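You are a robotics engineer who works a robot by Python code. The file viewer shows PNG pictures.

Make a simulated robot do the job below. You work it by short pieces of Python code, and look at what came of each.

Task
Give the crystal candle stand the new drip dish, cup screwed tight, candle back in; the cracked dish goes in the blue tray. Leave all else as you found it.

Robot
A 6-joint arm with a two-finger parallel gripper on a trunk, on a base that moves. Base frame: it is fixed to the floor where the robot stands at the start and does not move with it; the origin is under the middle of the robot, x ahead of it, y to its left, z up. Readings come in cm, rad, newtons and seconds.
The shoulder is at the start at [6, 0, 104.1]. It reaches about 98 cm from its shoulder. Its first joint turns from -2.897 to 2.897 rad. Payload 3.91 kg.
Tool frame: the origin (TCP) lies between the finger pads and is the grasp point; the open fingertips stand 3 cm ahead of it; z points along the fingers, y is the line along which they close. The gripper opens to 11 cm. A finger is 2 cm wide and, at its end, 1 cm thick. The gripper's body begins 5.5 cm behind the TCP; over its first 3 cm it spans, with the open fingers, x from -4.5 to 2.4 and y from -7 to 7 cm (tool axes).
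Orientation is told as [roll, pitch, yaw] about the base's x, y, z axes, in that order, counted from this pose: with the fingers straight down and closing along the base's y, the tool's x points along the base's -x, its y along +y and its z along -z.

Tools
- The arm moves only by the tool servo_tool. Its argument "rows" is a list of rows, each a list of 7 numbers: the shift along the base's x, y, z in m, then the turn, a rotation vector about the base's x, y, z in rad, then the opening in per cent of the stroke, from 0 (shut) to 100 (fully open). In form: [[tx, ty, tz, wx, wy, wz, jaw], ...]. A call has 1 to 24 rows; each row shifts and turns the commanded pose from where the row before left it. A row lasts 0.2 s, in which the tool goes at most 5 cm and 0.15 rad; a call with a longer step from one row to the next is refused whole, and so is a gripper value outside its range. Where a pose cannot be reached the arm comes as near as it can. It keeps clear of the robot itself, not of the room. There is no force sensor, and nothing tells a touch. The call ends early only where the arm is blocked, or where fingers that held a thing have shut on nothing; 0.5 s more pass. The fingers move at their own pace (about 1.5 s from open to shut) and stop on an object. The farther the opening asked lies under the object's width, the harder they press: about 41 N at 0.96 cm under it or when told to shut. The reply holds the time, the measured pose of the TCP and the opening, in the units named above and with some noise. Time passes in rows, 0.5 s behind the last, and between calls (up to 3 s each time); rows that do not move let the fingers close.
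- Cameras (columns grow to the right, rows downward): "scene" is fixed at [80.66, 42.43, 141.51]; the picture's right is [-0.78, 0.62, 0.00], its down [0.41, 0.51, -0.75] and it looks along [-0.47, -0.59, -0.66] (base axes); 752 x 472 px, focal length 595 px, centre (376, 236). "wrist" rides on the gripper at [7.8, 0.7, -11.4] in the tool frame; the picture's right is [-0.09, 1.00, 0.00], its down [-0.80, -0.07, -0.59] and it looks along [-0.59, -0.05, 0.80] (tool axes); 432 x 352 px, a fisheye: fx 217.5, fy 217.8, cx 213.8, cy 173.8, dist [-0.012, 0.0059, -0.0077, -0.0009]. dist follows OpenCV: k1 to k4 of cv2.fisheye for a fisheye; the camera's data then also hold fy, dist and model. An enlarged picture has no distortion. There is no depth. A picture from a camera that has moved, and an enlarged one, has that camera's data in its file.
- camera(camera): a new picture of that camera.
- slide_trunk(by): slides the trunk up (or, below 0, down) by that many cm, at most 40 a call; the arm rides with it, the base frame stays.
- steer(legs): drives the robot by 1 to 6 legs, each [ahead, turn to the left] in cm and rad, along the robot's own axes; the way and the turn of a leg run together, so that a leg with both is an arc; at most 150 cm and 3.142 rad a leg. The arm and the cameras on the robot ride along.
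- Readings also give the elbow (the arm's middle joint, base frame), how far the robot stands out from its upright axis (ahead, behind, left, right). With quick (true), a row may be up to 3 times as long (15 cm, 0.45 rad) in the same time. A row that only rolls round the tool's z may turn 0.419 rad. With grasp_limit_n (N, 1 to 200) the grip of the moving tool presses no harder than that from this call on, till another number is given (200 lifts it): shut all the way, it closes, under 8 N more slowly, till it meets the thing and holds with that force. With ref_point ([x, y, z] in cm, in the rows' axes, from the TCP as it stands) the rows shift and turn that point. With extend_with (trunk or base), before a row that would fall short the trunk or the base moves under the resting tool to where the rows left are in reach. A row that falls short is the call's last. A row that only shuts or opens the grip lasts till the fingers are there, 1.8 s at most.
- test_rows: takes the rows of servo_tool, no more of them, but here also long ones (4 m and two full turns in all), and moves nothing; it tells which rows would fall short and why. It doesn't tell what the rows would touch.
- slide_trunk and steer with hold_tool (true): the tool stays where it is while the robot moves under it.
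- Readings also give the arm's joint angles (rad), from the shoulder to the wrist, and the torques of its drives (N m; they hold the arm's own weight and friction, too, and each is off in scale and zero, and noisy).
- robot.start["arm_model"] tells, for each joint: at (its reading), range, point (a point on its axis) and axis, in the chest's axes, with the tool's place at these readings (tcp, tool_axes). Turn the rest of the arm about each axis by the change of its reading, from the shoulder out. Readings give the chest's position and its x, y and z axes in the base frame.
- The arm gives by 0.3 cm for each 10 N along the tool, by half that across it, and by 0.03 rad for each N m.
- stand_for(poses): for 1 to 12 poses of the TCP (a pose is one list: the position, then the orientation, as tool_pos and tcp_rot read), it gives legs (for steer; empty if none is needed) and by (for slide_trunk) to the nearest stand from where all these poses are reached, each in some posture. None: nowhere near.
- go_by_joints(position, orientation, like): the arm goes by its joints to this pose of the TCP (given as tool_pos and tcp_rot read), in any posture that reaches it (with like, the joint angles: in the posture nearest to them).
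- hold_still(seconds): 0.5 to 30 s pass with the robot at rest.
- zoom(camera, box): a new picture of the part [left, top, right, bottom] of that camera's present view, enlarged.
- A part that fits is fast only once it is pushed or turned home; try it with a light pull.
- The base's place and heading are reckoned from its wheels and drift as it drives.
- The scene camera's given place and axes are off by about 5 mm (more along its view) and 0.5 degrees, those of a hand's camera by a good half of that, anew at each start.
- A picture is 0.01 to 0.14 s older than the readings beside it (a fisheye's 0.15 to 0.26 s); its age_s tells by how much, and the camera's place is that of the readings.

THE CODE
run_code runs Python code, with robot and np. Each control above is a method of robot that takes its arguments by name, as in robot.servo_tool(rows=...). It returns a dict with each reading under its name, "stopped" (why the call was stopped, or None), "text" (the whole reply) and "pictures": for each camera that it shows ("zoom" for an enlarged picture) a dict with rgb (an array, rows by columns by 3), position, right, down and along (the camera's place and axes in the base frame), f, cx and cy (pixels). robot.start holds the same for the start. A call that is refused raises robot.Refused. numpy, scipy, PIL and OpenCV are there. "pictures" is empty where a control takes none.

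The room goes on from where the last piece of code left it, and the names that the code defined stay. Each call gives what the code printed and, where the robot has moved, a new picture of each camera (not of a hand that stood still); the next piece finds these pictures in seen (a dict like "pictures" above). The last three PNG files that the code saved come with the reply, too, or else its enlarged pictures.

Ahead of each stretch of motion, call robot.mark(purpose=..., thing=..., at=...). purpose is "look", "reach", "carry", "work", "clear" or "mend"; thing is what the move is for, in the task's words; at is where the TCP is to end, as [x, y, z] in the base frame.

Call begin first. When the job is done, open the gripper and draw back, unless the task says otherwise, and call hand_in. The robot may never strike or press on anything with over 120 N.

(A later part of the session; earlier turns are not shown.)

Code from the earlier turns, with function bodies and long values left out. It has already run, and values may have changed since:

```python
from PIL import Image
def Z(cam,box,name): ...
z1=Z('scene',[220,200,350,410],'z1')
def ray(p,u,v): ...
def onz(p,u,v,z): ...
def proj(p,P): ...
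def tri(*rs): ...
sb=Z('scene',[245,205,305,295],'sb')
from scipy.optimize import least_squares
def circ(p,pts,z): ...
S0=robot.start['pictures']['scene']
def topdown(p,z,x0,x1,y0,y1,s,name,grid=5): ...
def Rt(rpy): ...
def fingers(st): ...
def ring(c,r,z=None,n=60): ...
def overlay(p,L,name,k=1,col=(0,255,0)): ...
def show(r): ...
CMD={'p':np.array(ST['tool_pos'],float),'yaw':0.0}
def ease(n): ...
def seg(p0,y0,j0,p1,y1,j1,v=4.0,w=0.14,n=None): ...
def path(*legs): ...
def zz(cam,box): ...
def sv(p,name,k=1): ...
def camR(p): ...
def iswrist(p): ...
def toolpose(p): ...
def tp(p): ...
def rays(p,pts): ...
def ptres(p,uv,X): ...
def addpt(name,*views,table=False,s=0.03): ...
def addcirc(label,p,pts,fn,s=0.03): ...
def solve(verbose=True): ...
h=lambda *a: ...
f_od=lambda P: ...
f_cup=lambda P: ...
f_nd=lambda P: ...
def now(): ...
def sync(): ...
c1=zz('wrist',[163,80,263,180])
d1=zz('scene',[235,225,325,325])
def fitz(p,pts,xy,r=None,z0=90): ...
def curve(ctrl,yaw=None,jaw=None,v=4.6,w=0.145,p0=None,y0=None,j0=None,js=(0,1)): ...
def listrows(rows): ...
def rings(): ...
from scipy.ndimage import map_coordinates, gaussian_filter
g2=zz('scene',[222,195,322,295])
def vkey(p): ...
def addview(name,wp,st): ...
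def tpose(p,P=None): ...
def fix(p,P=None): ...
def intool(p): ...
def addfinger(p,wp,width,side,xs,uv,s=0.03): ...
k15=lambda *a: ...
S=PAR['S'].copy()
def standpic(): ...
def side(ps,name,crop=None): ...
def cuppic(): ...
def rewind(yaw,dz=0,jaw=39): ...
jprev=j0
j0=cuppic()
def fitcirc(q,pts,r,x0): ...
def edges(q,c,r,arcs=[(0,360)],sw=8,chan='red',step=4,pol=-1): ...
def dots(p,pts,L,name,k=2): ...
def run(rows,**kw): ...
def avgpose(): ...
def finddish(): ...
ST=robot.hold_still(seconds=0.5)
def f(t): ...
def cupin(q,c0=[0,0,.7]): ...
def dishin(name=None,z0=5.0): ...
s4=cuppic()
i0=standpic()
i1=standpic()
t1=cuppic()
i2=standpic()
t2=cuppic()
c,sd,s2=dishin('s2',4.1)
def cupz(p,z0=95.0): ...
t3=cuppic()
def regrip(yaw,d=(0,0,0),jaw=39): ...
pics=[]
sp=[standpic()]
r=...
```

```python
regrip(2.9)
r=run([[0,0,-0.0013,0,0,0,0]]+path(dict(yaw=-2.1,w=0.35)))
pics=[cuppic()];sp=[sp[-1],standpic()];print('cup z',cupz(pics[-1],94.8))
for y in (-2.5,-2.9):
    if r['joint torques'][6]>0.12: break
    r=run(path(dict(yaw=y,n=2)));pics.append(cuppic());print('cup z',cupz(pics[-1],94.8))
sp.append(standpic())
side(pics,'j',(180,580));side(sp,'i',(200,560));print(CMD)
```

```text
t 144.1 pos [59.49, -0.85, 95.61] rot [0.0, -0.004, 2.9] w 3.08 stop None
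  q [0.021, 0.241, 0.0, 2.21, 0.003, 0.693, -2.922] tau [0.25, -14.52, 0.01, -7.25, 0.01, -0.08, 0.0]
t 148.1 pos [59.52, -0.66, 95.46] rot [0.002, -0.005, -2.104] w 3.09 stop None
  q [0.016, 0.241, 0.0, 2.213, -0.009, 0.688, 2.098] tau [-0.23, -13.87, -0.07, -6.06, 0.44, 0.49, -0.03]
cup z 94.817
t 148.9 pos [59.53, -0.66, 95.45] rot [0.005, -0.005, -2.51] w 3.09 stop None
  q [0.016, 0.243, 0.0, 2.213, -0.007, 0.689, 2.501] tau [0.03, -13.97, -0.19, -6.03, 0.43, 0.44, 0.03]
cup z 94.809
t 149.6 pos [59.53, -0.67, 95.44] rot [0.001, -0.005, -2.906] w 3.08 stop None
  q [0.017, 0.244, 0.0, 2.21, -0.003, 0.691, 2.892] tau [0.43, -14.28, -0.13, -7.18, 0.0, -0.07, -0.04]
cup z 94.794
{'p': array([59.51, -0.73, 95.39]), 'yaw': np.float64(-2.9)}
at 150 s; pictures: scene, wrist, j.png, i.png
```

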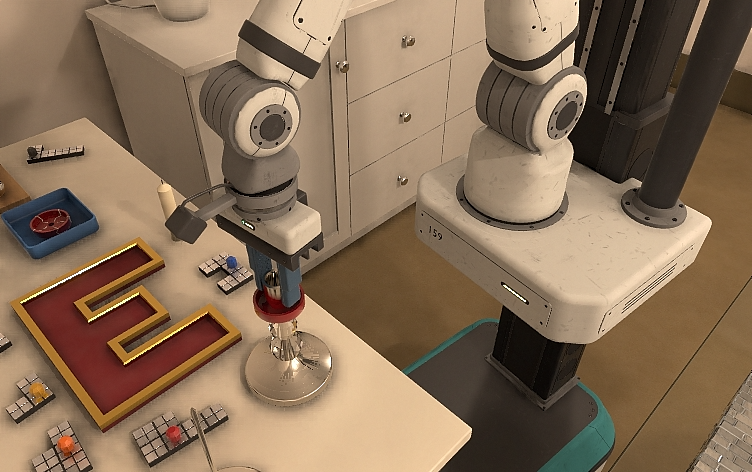

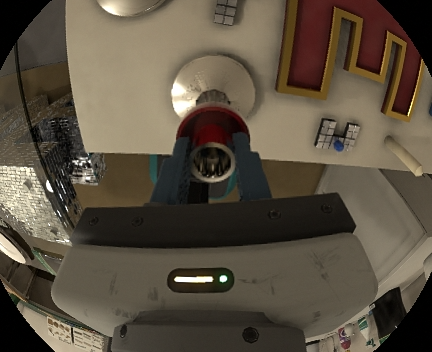

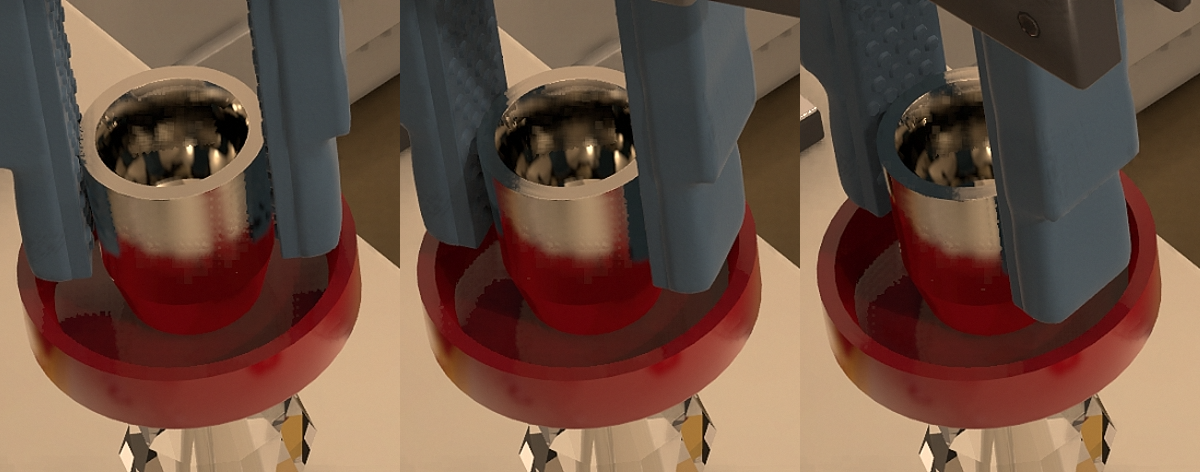

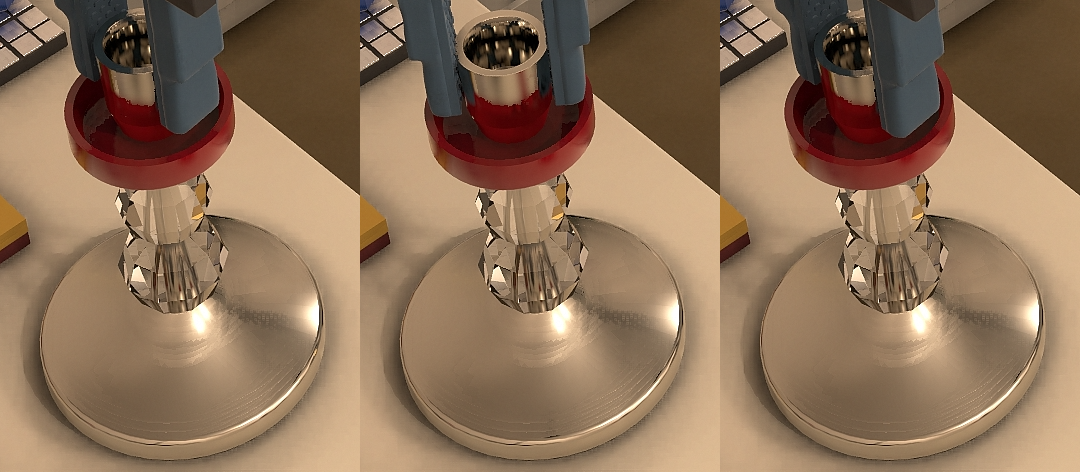

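```python
def beadpic(): return zz('scene',[255,315,325,385])
def bdiff(a,b):
    A=gaussian_filter(a['rgb'].astype(float).mean(2),1)[60:310,200:480];B=gaussian_filter(b['rgb'].astype(float).mean(2),1)[60:310,200:480]
    return round(float(np.abs(A/A.mean()-B/B.mean()).mean()*100),2)
B00=beadpic()
regrip(0.6)
B0=beadpic();print('base diff',bdiff(B00,B0))
r=run([[0,0,-0.002,0,0,0,0]]+path(dict(yaw=-0.6,w=0.3)))
Bs=[beadpic()];print(bdiff(B0,Bs[-1]))
for k in range(6):
    if r['joint torques'][6]>0.14 or bdiff(B0,Bs[-1])>max(4,2.5*bdiff(B00,B0)): break
    r=run([[0,0,0,0,0,-0.22,0]]);Bs.append(beadpic());print(bdiff(B0,Bs[-1]))
side([B0,Bs[-2] if len(Bs)>1 else B0,Bs[-1]],'i',(160,560));u1=cuppic();sv(u1,'u1');print(CMD)
```

```text
t 154.2 pos [59.44, -0.72, 95.51] rot [0.003, -0.004, 0.595] w 2.98 stop None
  q [0.021, 0.239, 0.0, 2.213, 0.009, 0.688, -0.621] tau [-0.44, -13.23, -0.34, -4.96, 0.25, 0.5, -0.07]
base diff 0.63
t 156.0 pos [59.5, -0.75, 95.51] rot [0.004, -0.005, -0.598] w 2.97 stop None
  q [0.019, 0.239, 0.0, 2.215, 0.002, 0.681, 0.579] tau [-0.04, -11.52, -0.21, -4.68, 0.21, 0.5, -0.03]
0.56
t 156.7 pos [59.49, -0.75, 95.51] rot [0.003, -0.004, -0.821] w 2.97 stop None
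  q [0.019, 0.239, 0.0, 2.215, -0.002, 0.681, 0.806] tau [-1.24, -11.95, -0.12, -5.45, 0.6, 0.2, -0.04]
0.73
t 157.3 pos [59.48, -0.76, 95.5] rot [0.004, -0.007, -1.044] w 2.97 stop None
  q [0.017, 0.239, 0.0, 2.215, -0.005, 0.681, 1.031] tau [-1.07, -12.23, -0.25, -5.12, 0.67, 0.25, -0.01]
0.96
t 158.0 pos [59.47, -0.77, 95.5] rot [0.006, -0.003, -1.262] w 2.97 stop None
  q [0.017, 0.239, 0.0, 2.215, -0.007, 0.681, 1.251] tau [-1.16, -12.55, -0.18, -4.92, 0.68, 0.15, 0.02]
1.05
t 158.7 pos [59.45, -0.77, 95.49] rot [0.003, -0.006, -1.483] w 2.97 stop None
  q [0.016, 0.239, 0.0, 2.215, -0.009, 0.681, 1.473] tau [-1.18, -12.54, -0.23, -4.91, 0.69, 0.18, 0.07]
1.27
t 159.2 pos [59.47, -0.74, 95.48] rot [0.005, -0.008, -1.694] w 2.97 stop None
  q [0.016, 0.239, 0.0, 2.215, -0.014, 0.682, 1.691] tau [-1.13, -12.53, -0.23, -5.45, 0.74, 0.03, 0.19]
1.55
{'p': array([59.51, -0.73, 95.19]), 'yaw': np.float64(-1.7)}
at 159 s; pictures: scene, wrist, i.png, u1.png
```

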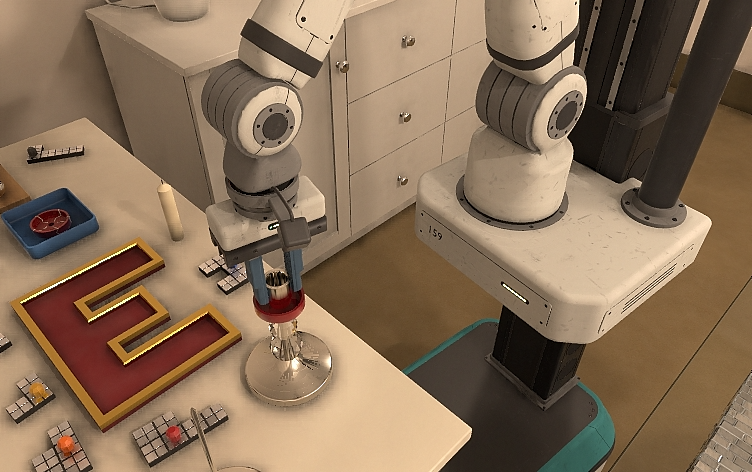

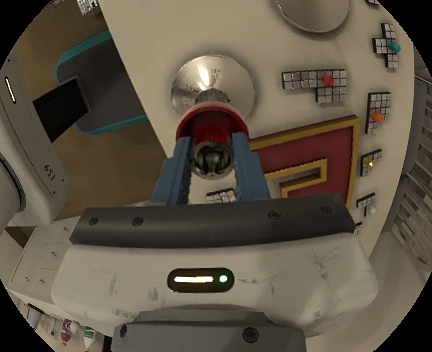

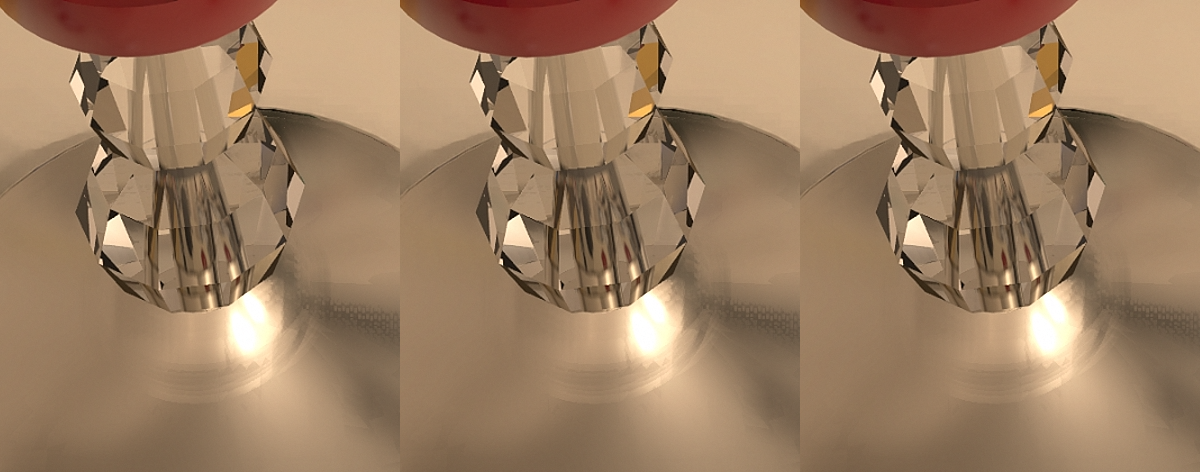

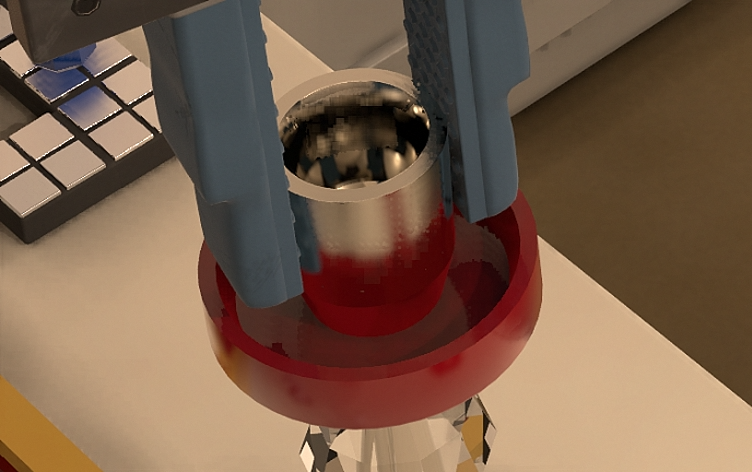

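```python
r=run([[0,0,0,0,0,-0.1,0]]);Bs.append(beadpic());print(bdiff(Bs[-2],Bs[-1]))
side([B0,Bs[-2],Bs[-1]],'i',(160,560));u2=cuppic();side([u1,u2],'u1',(180,580))
```

```text
t 160.0 pos [59.42, -0.72, 95.48] rot [0.005, -0.006, -1.796] w 2.97 stop None
  q [0.016, 0.239, 0.0, 2.217, -0.012, 0.682, 1.791] tau [-1.31, -11.33, -0.01, -5.36, 0.68, 0.28, 0.21]
7.51
at 160 s; pictures: scene, wrist, i.png, u1.png
```

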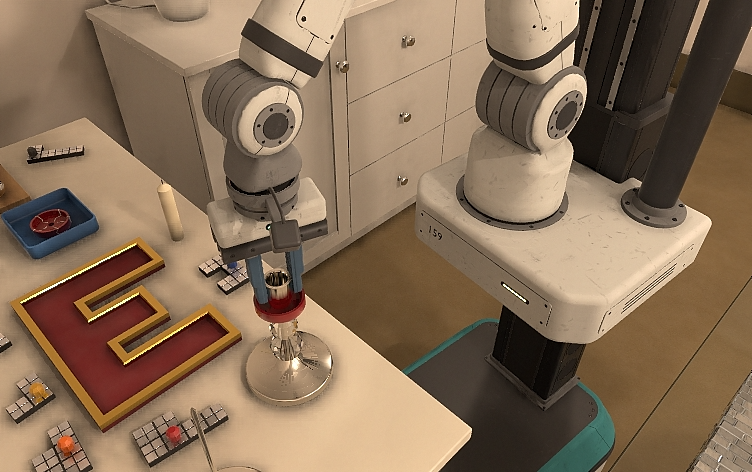

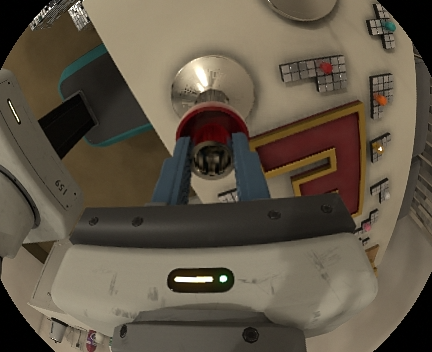

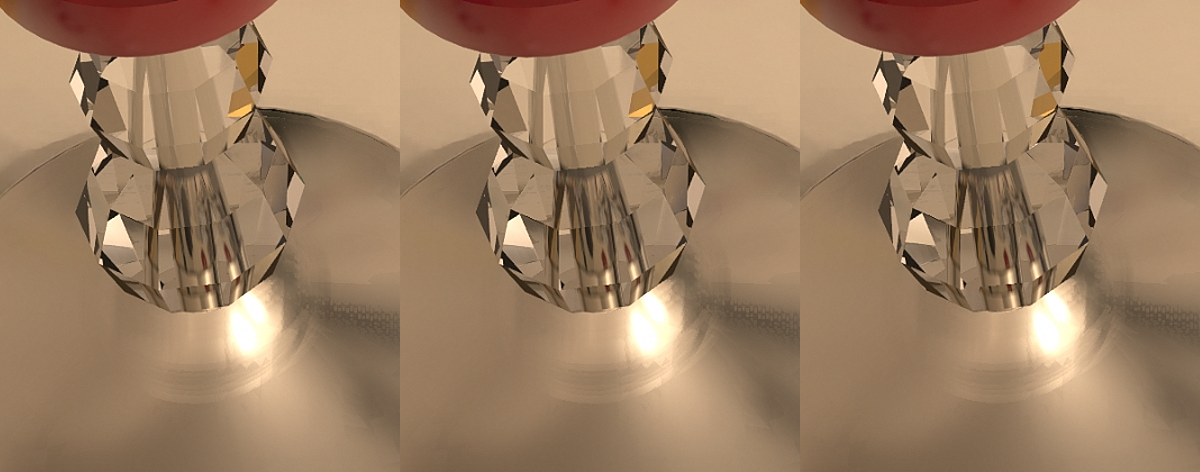

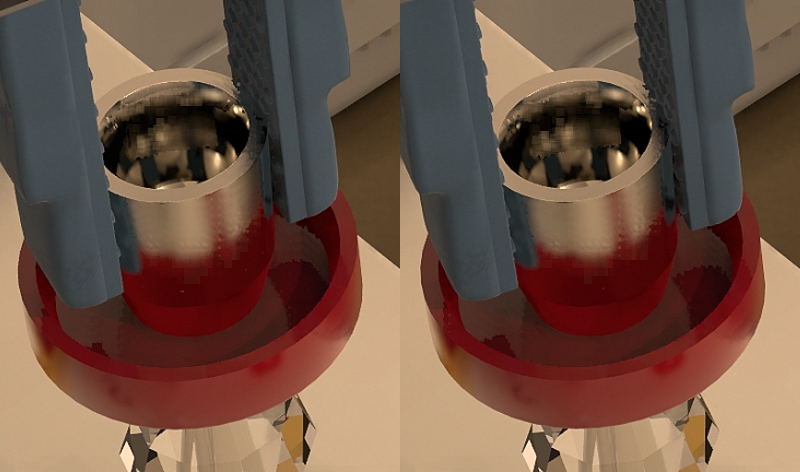

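```python
r=run([[0,-0.0004,-0.0035,0,0,0,0],[0,0,0,0,0,-0.06,0],[0,0,0,0,0,-0.06,0]]);Bs.append(beadpic());print(bdiff(Bs[-2],Bs[-1]),now())
side([B0,Bs[-2],Bs[-1]],'i',(160,560));u3=cuppic();side([u1,u2,u3],'u1',(180,580));print(cupz(u1,94.76),cupz(u3,94.76))
```

```text
t 160.9 pos [59.42, -0.72, 95.46] rot [0.005, -0.01, -1.907] w 2.98 stop None
  q [0.014, 0.243, 0.0, 2.215, -0.016, 0.684, 1.904] tau [-0.58, -7.97, -0.17, -3.81, 0.72, -0.41, 0.45]
1.09 (array([59.338, -0.659, 95.419]), array([ 0.005, -0.007, -1.907]))
94.758 94.808
at 161 s; pictures: scene, wrist, i.png, u1.png
```

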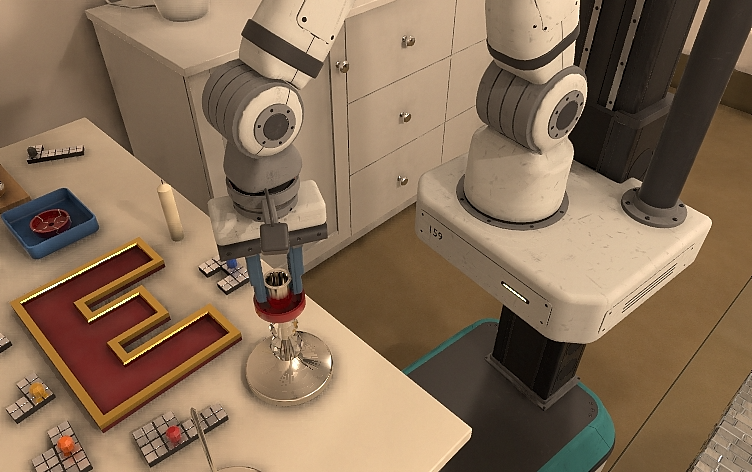

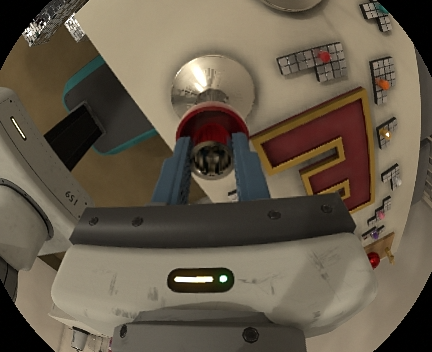

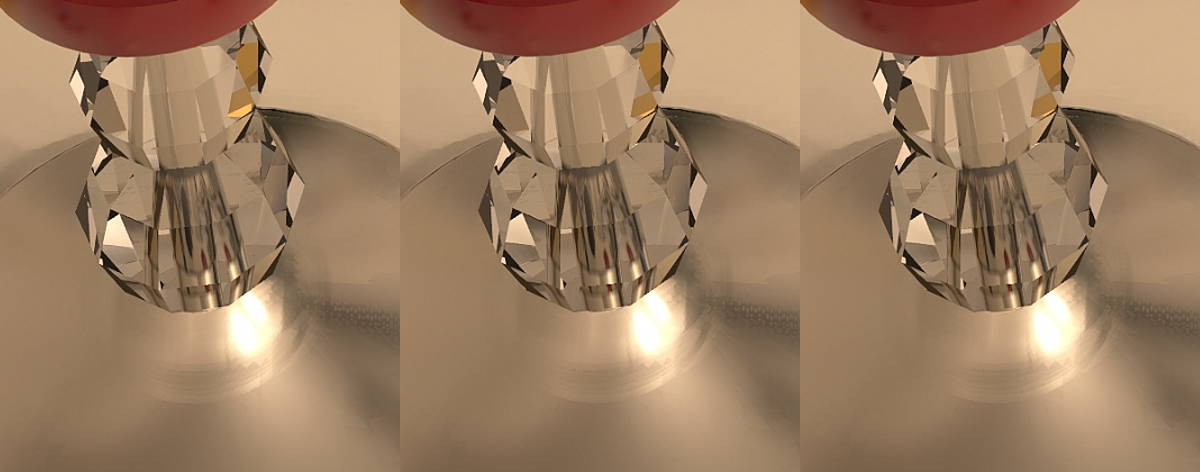

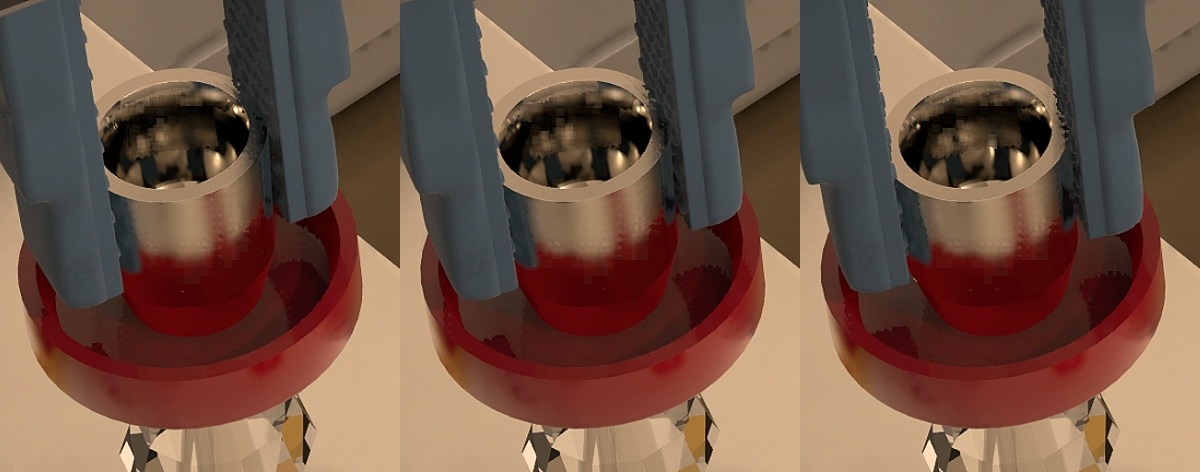

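```python
robot.mark(purpose='clear',thing='cup',at=[59.5,-0.75,99])
r=run([[0,0,0.004,0,0,0.012,0],[0,0,0,0,0,0,44]])
robot.mark(purpose='reach',thing='candle',at=[59.8,-34.03,85.9])
p0=CMD['p'].copy();up=[[0,0,0.012,0,0,0,44],[0,0,0.024,0,0,0,44]]
rows=up+curve([[p0[0],p0[1]-1,101.5],[59.8,-34.03,101],[59.8,-34.03,94]],yaw=-1.3,jaw=46,p0=p0+[0,0,3.6]);rows[4][3]-=0.002;rows[4][4]+=0.002
r=run(rows+[[0]*6+[46]]);print(now(),CMD)
v1=zz('wrist',[173,70,253,150]);overlay(intool(v1),[ring([0,0],1.051,94.1-88.03),ring([0,0],1.051,94.1-78.03)],'v1',2)
v2=zz('scene',[240,258,320,330]);sv(v2,'v2',1.5)
```

```text
t 162.1 pos [59.44, -0.7, 95.38] rot [0.007, -0.001, -1.911] w 4.89 stop None
  q [0.016, 0.241, 0.0, 2.218, -0.007, 0.677, 1.902] tau [0.7, -13.88, -0.24, -5.92, 0.01, 0.08, 0.01]
t 165.0 pos [59.75, -34.15, 94.06] rot [0.004, -0.005, -1.305] w 5.16 stop None
  q [0.707, 0.511, 0.0, 1.819, 0.002, 0.806, 0.599] tau [0.44, -20.15, 0.08, -6.73, -0.07, 0.05, 0.0]
(array([ 59.749, -34.02 ,  94.059]), array([ 0.003, -0.003, -1.304])) {'p': array([ 59.8 , -34.03,  94.  ]), 'yaw': np.float64(-1.3000000000000003)}
at 165 s; pictures: scene, wrist, v1.png, v2.png
```

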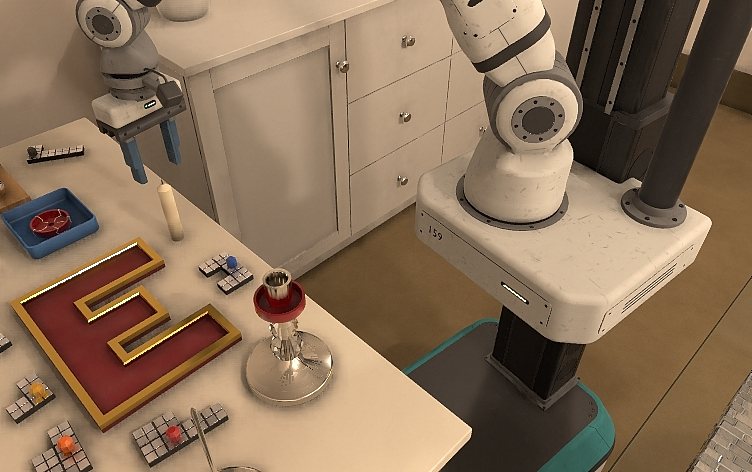

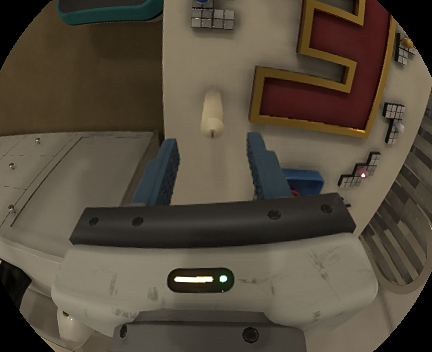

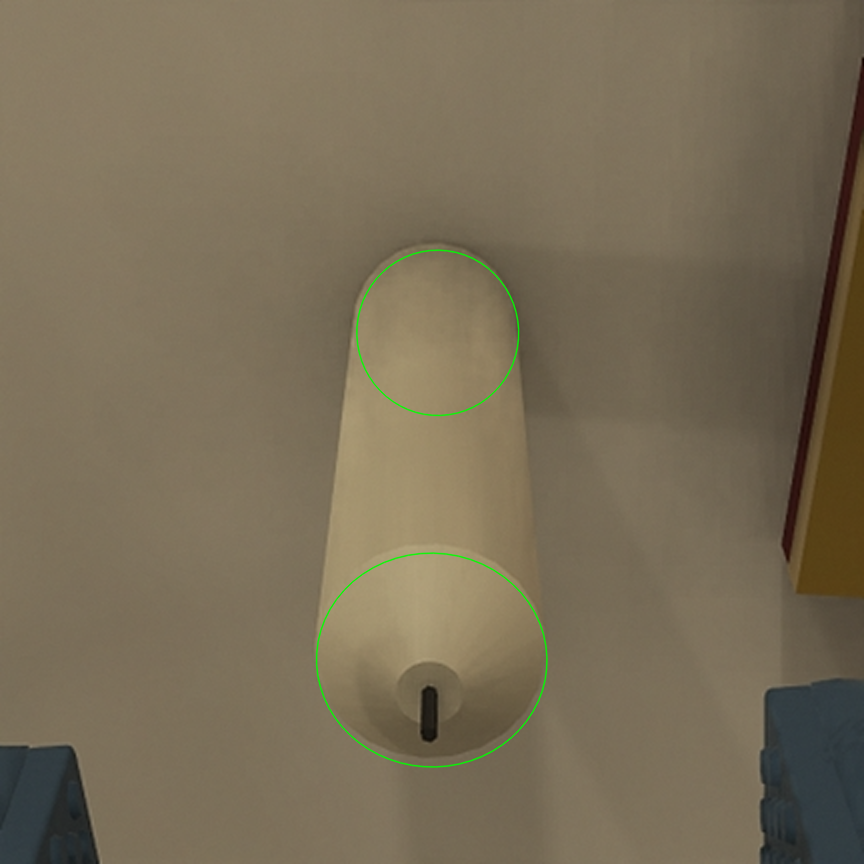

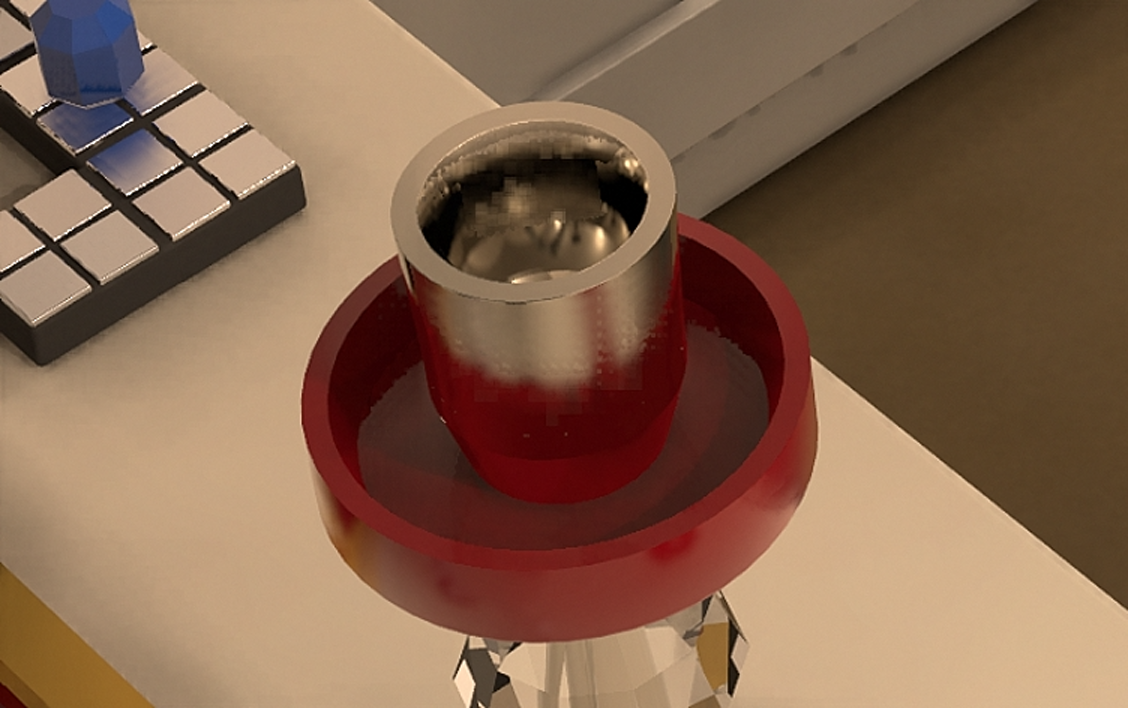

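```python
r=run(path(dict(p=[59.78,-33.99,85.9],jaw=30,v=2.8))+[[0]*7],grasp_limit_n=15);print(now(),CMD)
assert 1.8<r['width']<2.3
robot.mark(purpose='carry',thing='candle',at=[59.47,-0.77,100.3])
p0=CMD['p'].copy();up=[[0,0,0.012,0,0,0,0],[0,0,0.028,0,0,0,0]]
rows=up+curve([[p0[0],p0[1],106],[59.47,-0.77,107],[59.47,-0.77,103.4]],yaw=-0.9,p0=p0+[0,0,4])+[[0]*7];listrows(rows)
r=run(rows);print(now(),CMD)
w3=zz('wrist',[163,60,263,160]);q=intool(w3);c=np.array([0,0,11.8])
for sw in (8,4):
    E=edges(q,c,2.952,[(-120,120)],sw=sw,step=3);c,sd=fitcirc(q,E,2.952,c)
print(c,sd);overlay(q,[ring([0,0],1.051,8.0),ring([0,0],1.608,c[2]-2.98),ring([0,0],2.952,c[2])],'w3',2)
w4=zz('scene',[235,225,325,325]);overlay(fix(w4),[ring(S+[-.06,-.03],1.051,91.79+c[2]-8.0)],'w4',1.5)
```

```text
t 167.9 pos [59.66, -33.96, 86.13] rot [0.005, -0.008, -1.306] w 2.02 stop None
  q [0.707, 0.646, 0.0, 1.855, 0.0, 0.632, 0.6] tau [0.37, -20.25, -0.07, -6.01, 0.01, 0.19, 0.03]
(array([ 59.744, -33.928,  86.009]), array([ 0.005, -0.009, -1.306])) {'p': array([ 59.78, -33.99,  85.9 ]), 'yaw': np.float64(-1.3000000000000003)}
[[ 59.78 -33.99  87.1   -1.3    0.  ]
 [ 59.78 -33.99  89.9   -1.3    0.  ]
 [ 59.78 -33.95  91.43  -1.29   0.  ]
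 [ 59.78 -33.56  94.67  -1.26   0.  ]
 [ 59.76 -32.19  98.8   -1.22   0.  ]
 [ 59.74 -29.63 102.3   -1.18   0.  ]
 [ 59.71 -26.02 104.72  -1.14   0.  ]
 [ 59.67 -21.87 106.02  -1.1    0.  ]
 [ 59.63 -17.53 106.5   -1.06   0.  ]
 [ 59.59 -13.17 106.56  -1.02   0.  ]
 [ 59.55  -8.81 106.42  -0.98   0.  ]
 [ 59.5   -4.48 105.89  -0.94   0.  ]
 [ 59.48  -1.46 104.7   -0.91   0.  ]
 [ 59.47  -0.77 103.4   -0.9    0.  ]
 [ 59.47  -0.77 103.4   -0.9    0.  ]]
t 171.3 pos [59.54, -0.82, 103.58] rot [0.005, -0.005, -0.905] w 2.02 stop None
  q [0.019, 0.103, 0.0, 2.128, -0.002, 0.902, 0.888] tau [0.84, -11.96, 0.13, -7.03, 0.12, 0.05, -0.05]
(array([ 59.288,  -0.765, 103.419]), array([ 0.007, -0.007, -0.904])) {'p': array([ 59.47,  -0.77, 103.4 ]), 'yaw': np.float64(-0.8999999999999999)}
[ 0.067 -0.098 11.82 ] 0.004
at 171 s; pictures: scene, wrist, w3.png, w4.png
```

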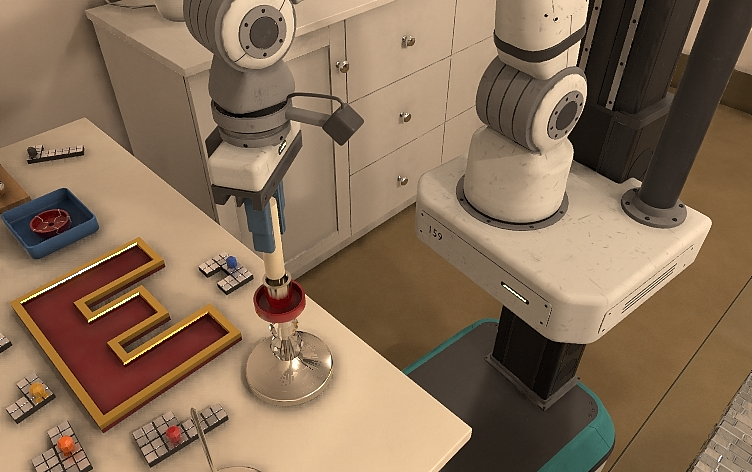

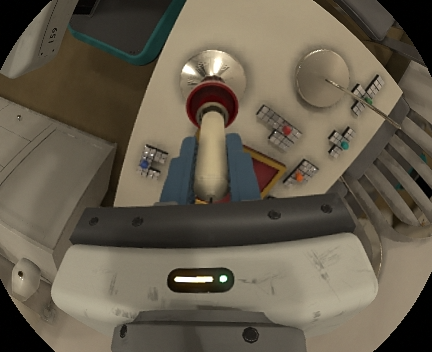

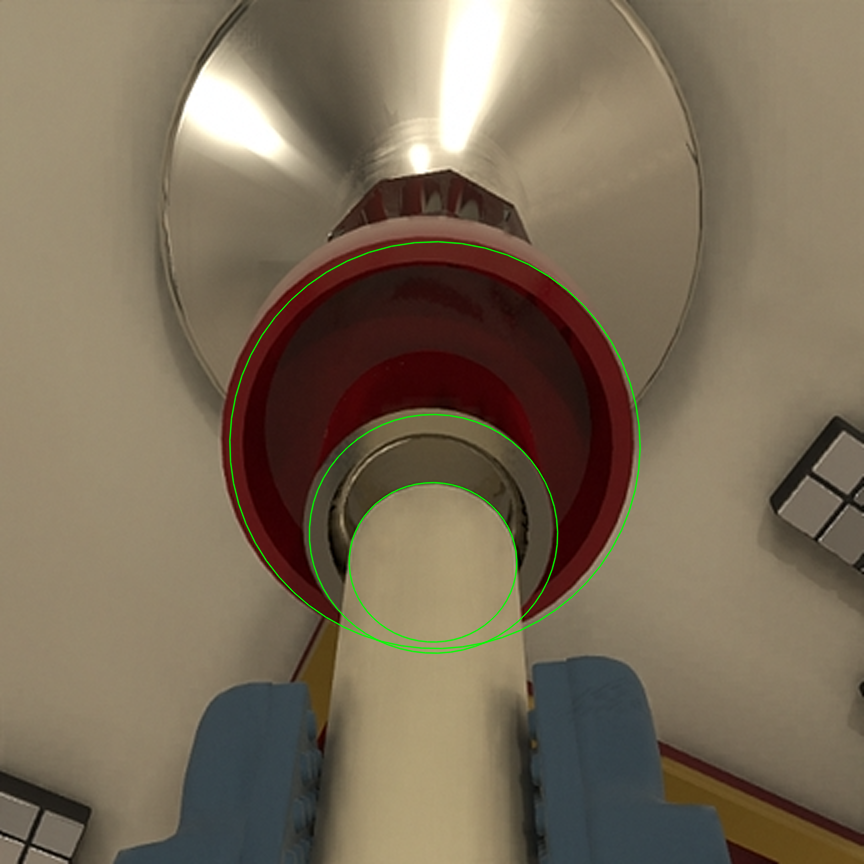

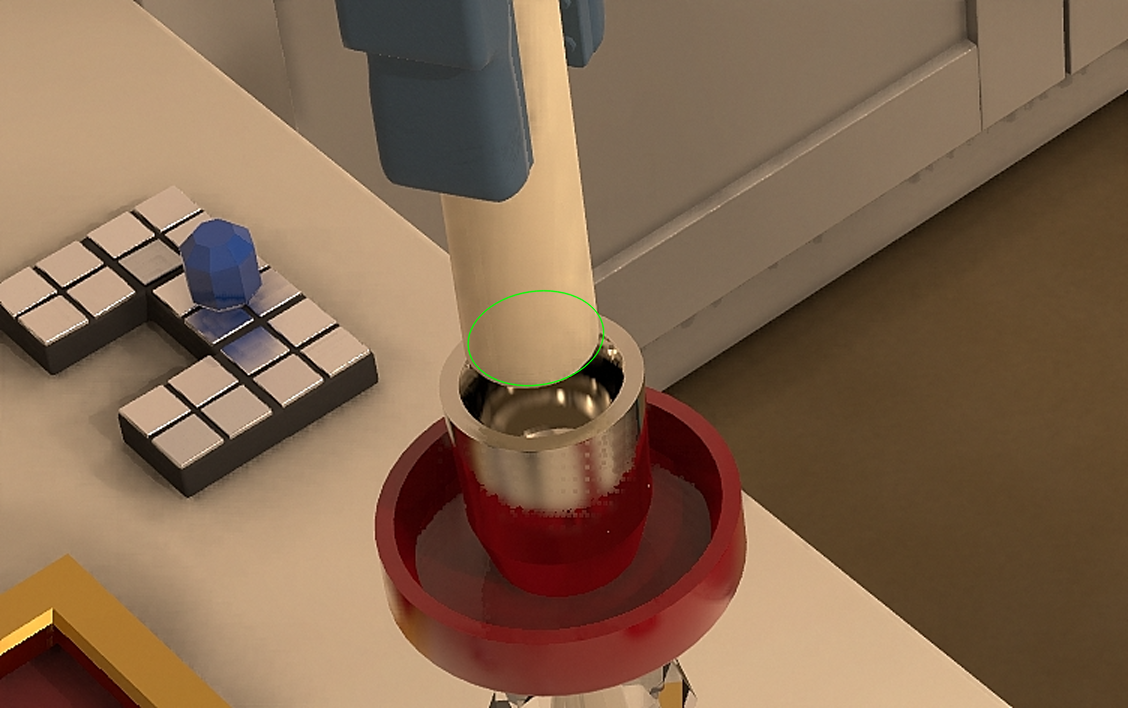

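```python
r=run([[-0.0009,0.0001,-0.003,0,0,0,0],[0,0,-0.006,0,0,0,0],[0,0,-0.008,0,0,0,0],[0,0,-0.008,0,0,0,0],[0,0,-0.005,0,0,0,0],[0,0,-0.0025,0,0,0,0]]);print(now(),CMD)
w5=zz('scene',[235,225,325,325]);sv(w5,'w5',1.5)
w6=zz('wrist',[163,80,263,180]);sv(w6,'w6',2)
```

```text
t 172.7 pos [59.36, -0.71, 100.45] rot [0.006, -0.007, -0.904] w 2.02 stop None
  q [0.019, 0.147, 0.0, 2.169, 0.0, 0.815, 0.887] tau [0.24, -9.85, -0.15, -5.84, 0.07, -0.21, 0.01]
(array([ 59.441,  -0.689, 100.449]), array([ 0.007, -0.007, -0.905])) {'p': array([ 59.38,  -0.76, 100.15]), 'yaw': np.float64(-0.8999999999999999)}
at 173 s; pictures: scene, wrist, w5.png, w6.png
```

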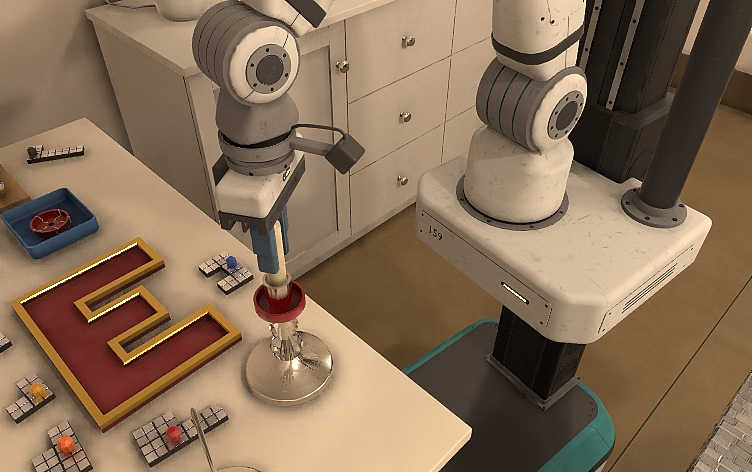

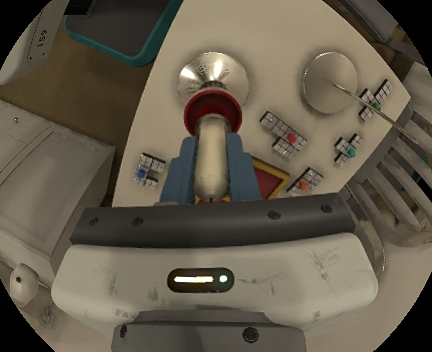

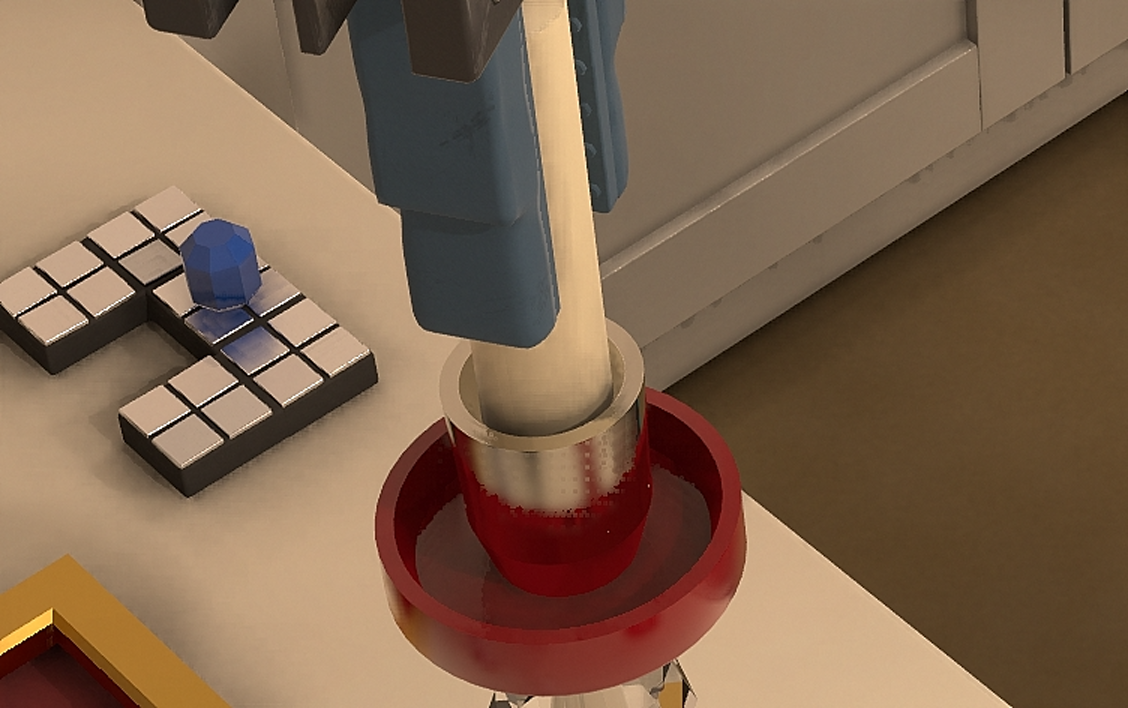

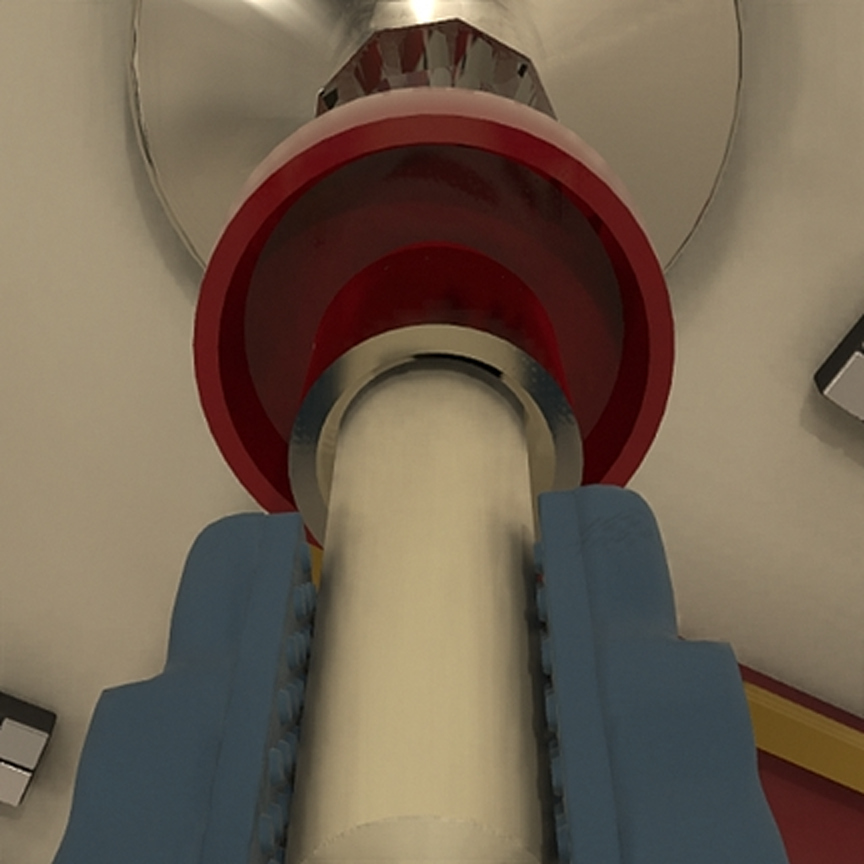

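```python
zs=[]
for p in (c1,w6):
    q=intool(p);c=np.array([0,0,8.7])
    for sw in (6,4):
        E=edges(q,c,2.952,[(-100,100)],sw=sw,step=3);c,sd=fitcirc(q,E,2.952,c)
    print(c,sd);zs.append(c[2])
assert abs(zs[1]-zs[0])<0.25
robot.mark(purpose='clear',thing='candle',at=[52,-4,116])
r=run([[0,0,0.002,0,0,0,0],[0,0,0,0,0,0,40]])
p0=CMD['p'].copy();up=[[0,0,0.015,0,0,0,48],[0,0,0.03,0,0,0,58],[0,0,0.035,0,0,0,68]]
r=run(up+curve([[p0[0],p0[1],114],[52,-4,116]],jaw=100,p0=p0+[0,0,8],j0=68))
x1=zz('scene',[220,200,350,410]);side([z1,x1],'x1',(170,560))
x2=zz('scene',[245,205,305,295]);side([sb,x2],'x2',(220,560))
x3=robot.camera(camera='scene')['pictures']['scene'];x4=zz('scene',[0,175,120,270])
Image.fromarray(np.hstack([((S0['rgb'].astype(int)+x3['rgb'])//2).astype(np.uint8),x4['rgb']])).save('x3.png')
```

```text
[-0.034 -0.03   8.761] 0.005
[-0.041  0.002  8.827] 0.003
t 173.6 pos [59.38, -0.7, 100.42] rot [0.005, -0.006, -0.904] w 4.44 stop None
  q [0.019, 0.147, 0.0, 2.169, -0.002, 0.817, 0.888] tau [0.51, -12.71, -0.21, -6.6, 0.02, 0.12, -0.01]
t 175.5 pos [51.95, -4.08, 116.01] rot [0.005, -0.004, -0.904] w 11.0 stop None
  q [0.126, -0.199, 0.0, 2.08, 0.002, 1.253, 0.78] tau [0.59, -6.06, 0.14, -8.01, -0.02, 0.17, 0.0]
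at 175 s; pictures: scene, wrist, x1.png, x2.png, x3.png
```

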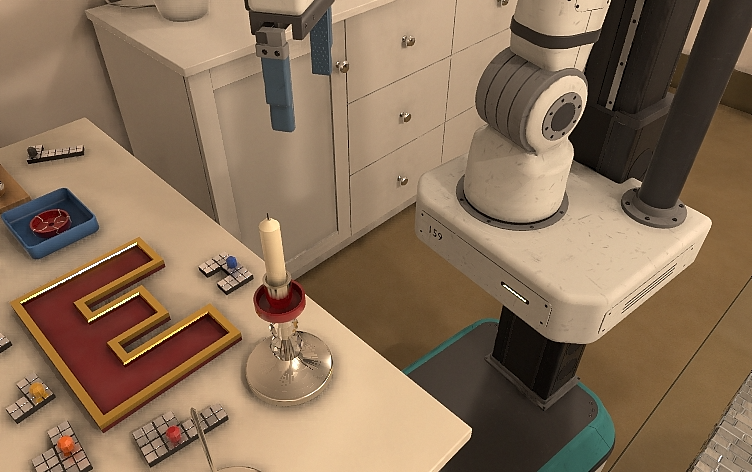

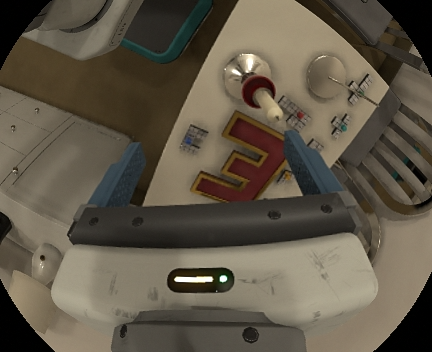

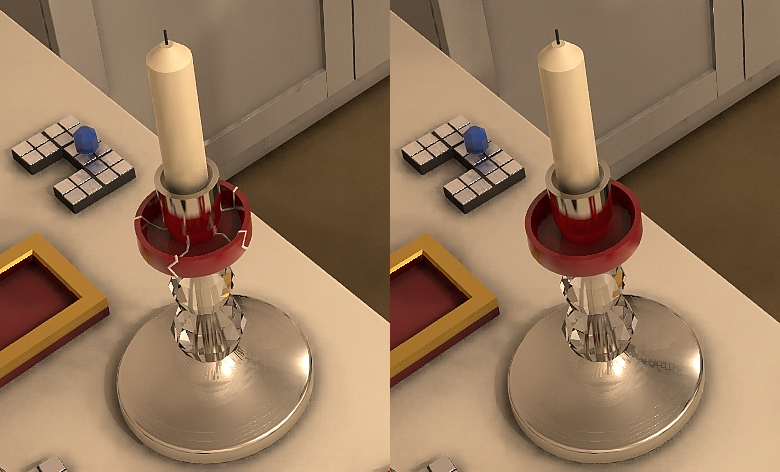

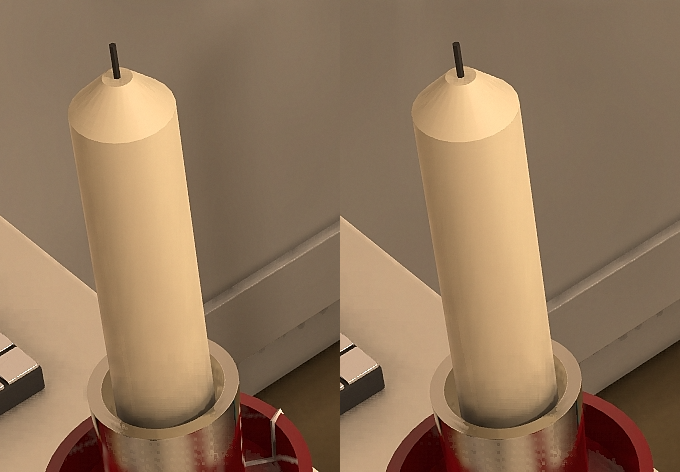

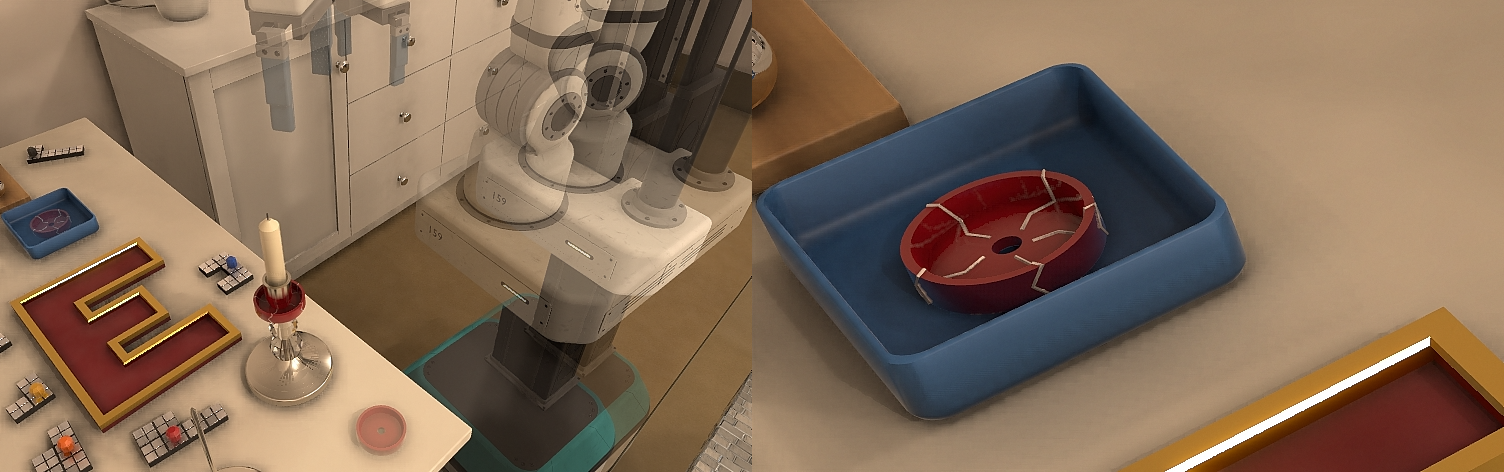

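Request:
hand_in()

```text
Handed in.
```

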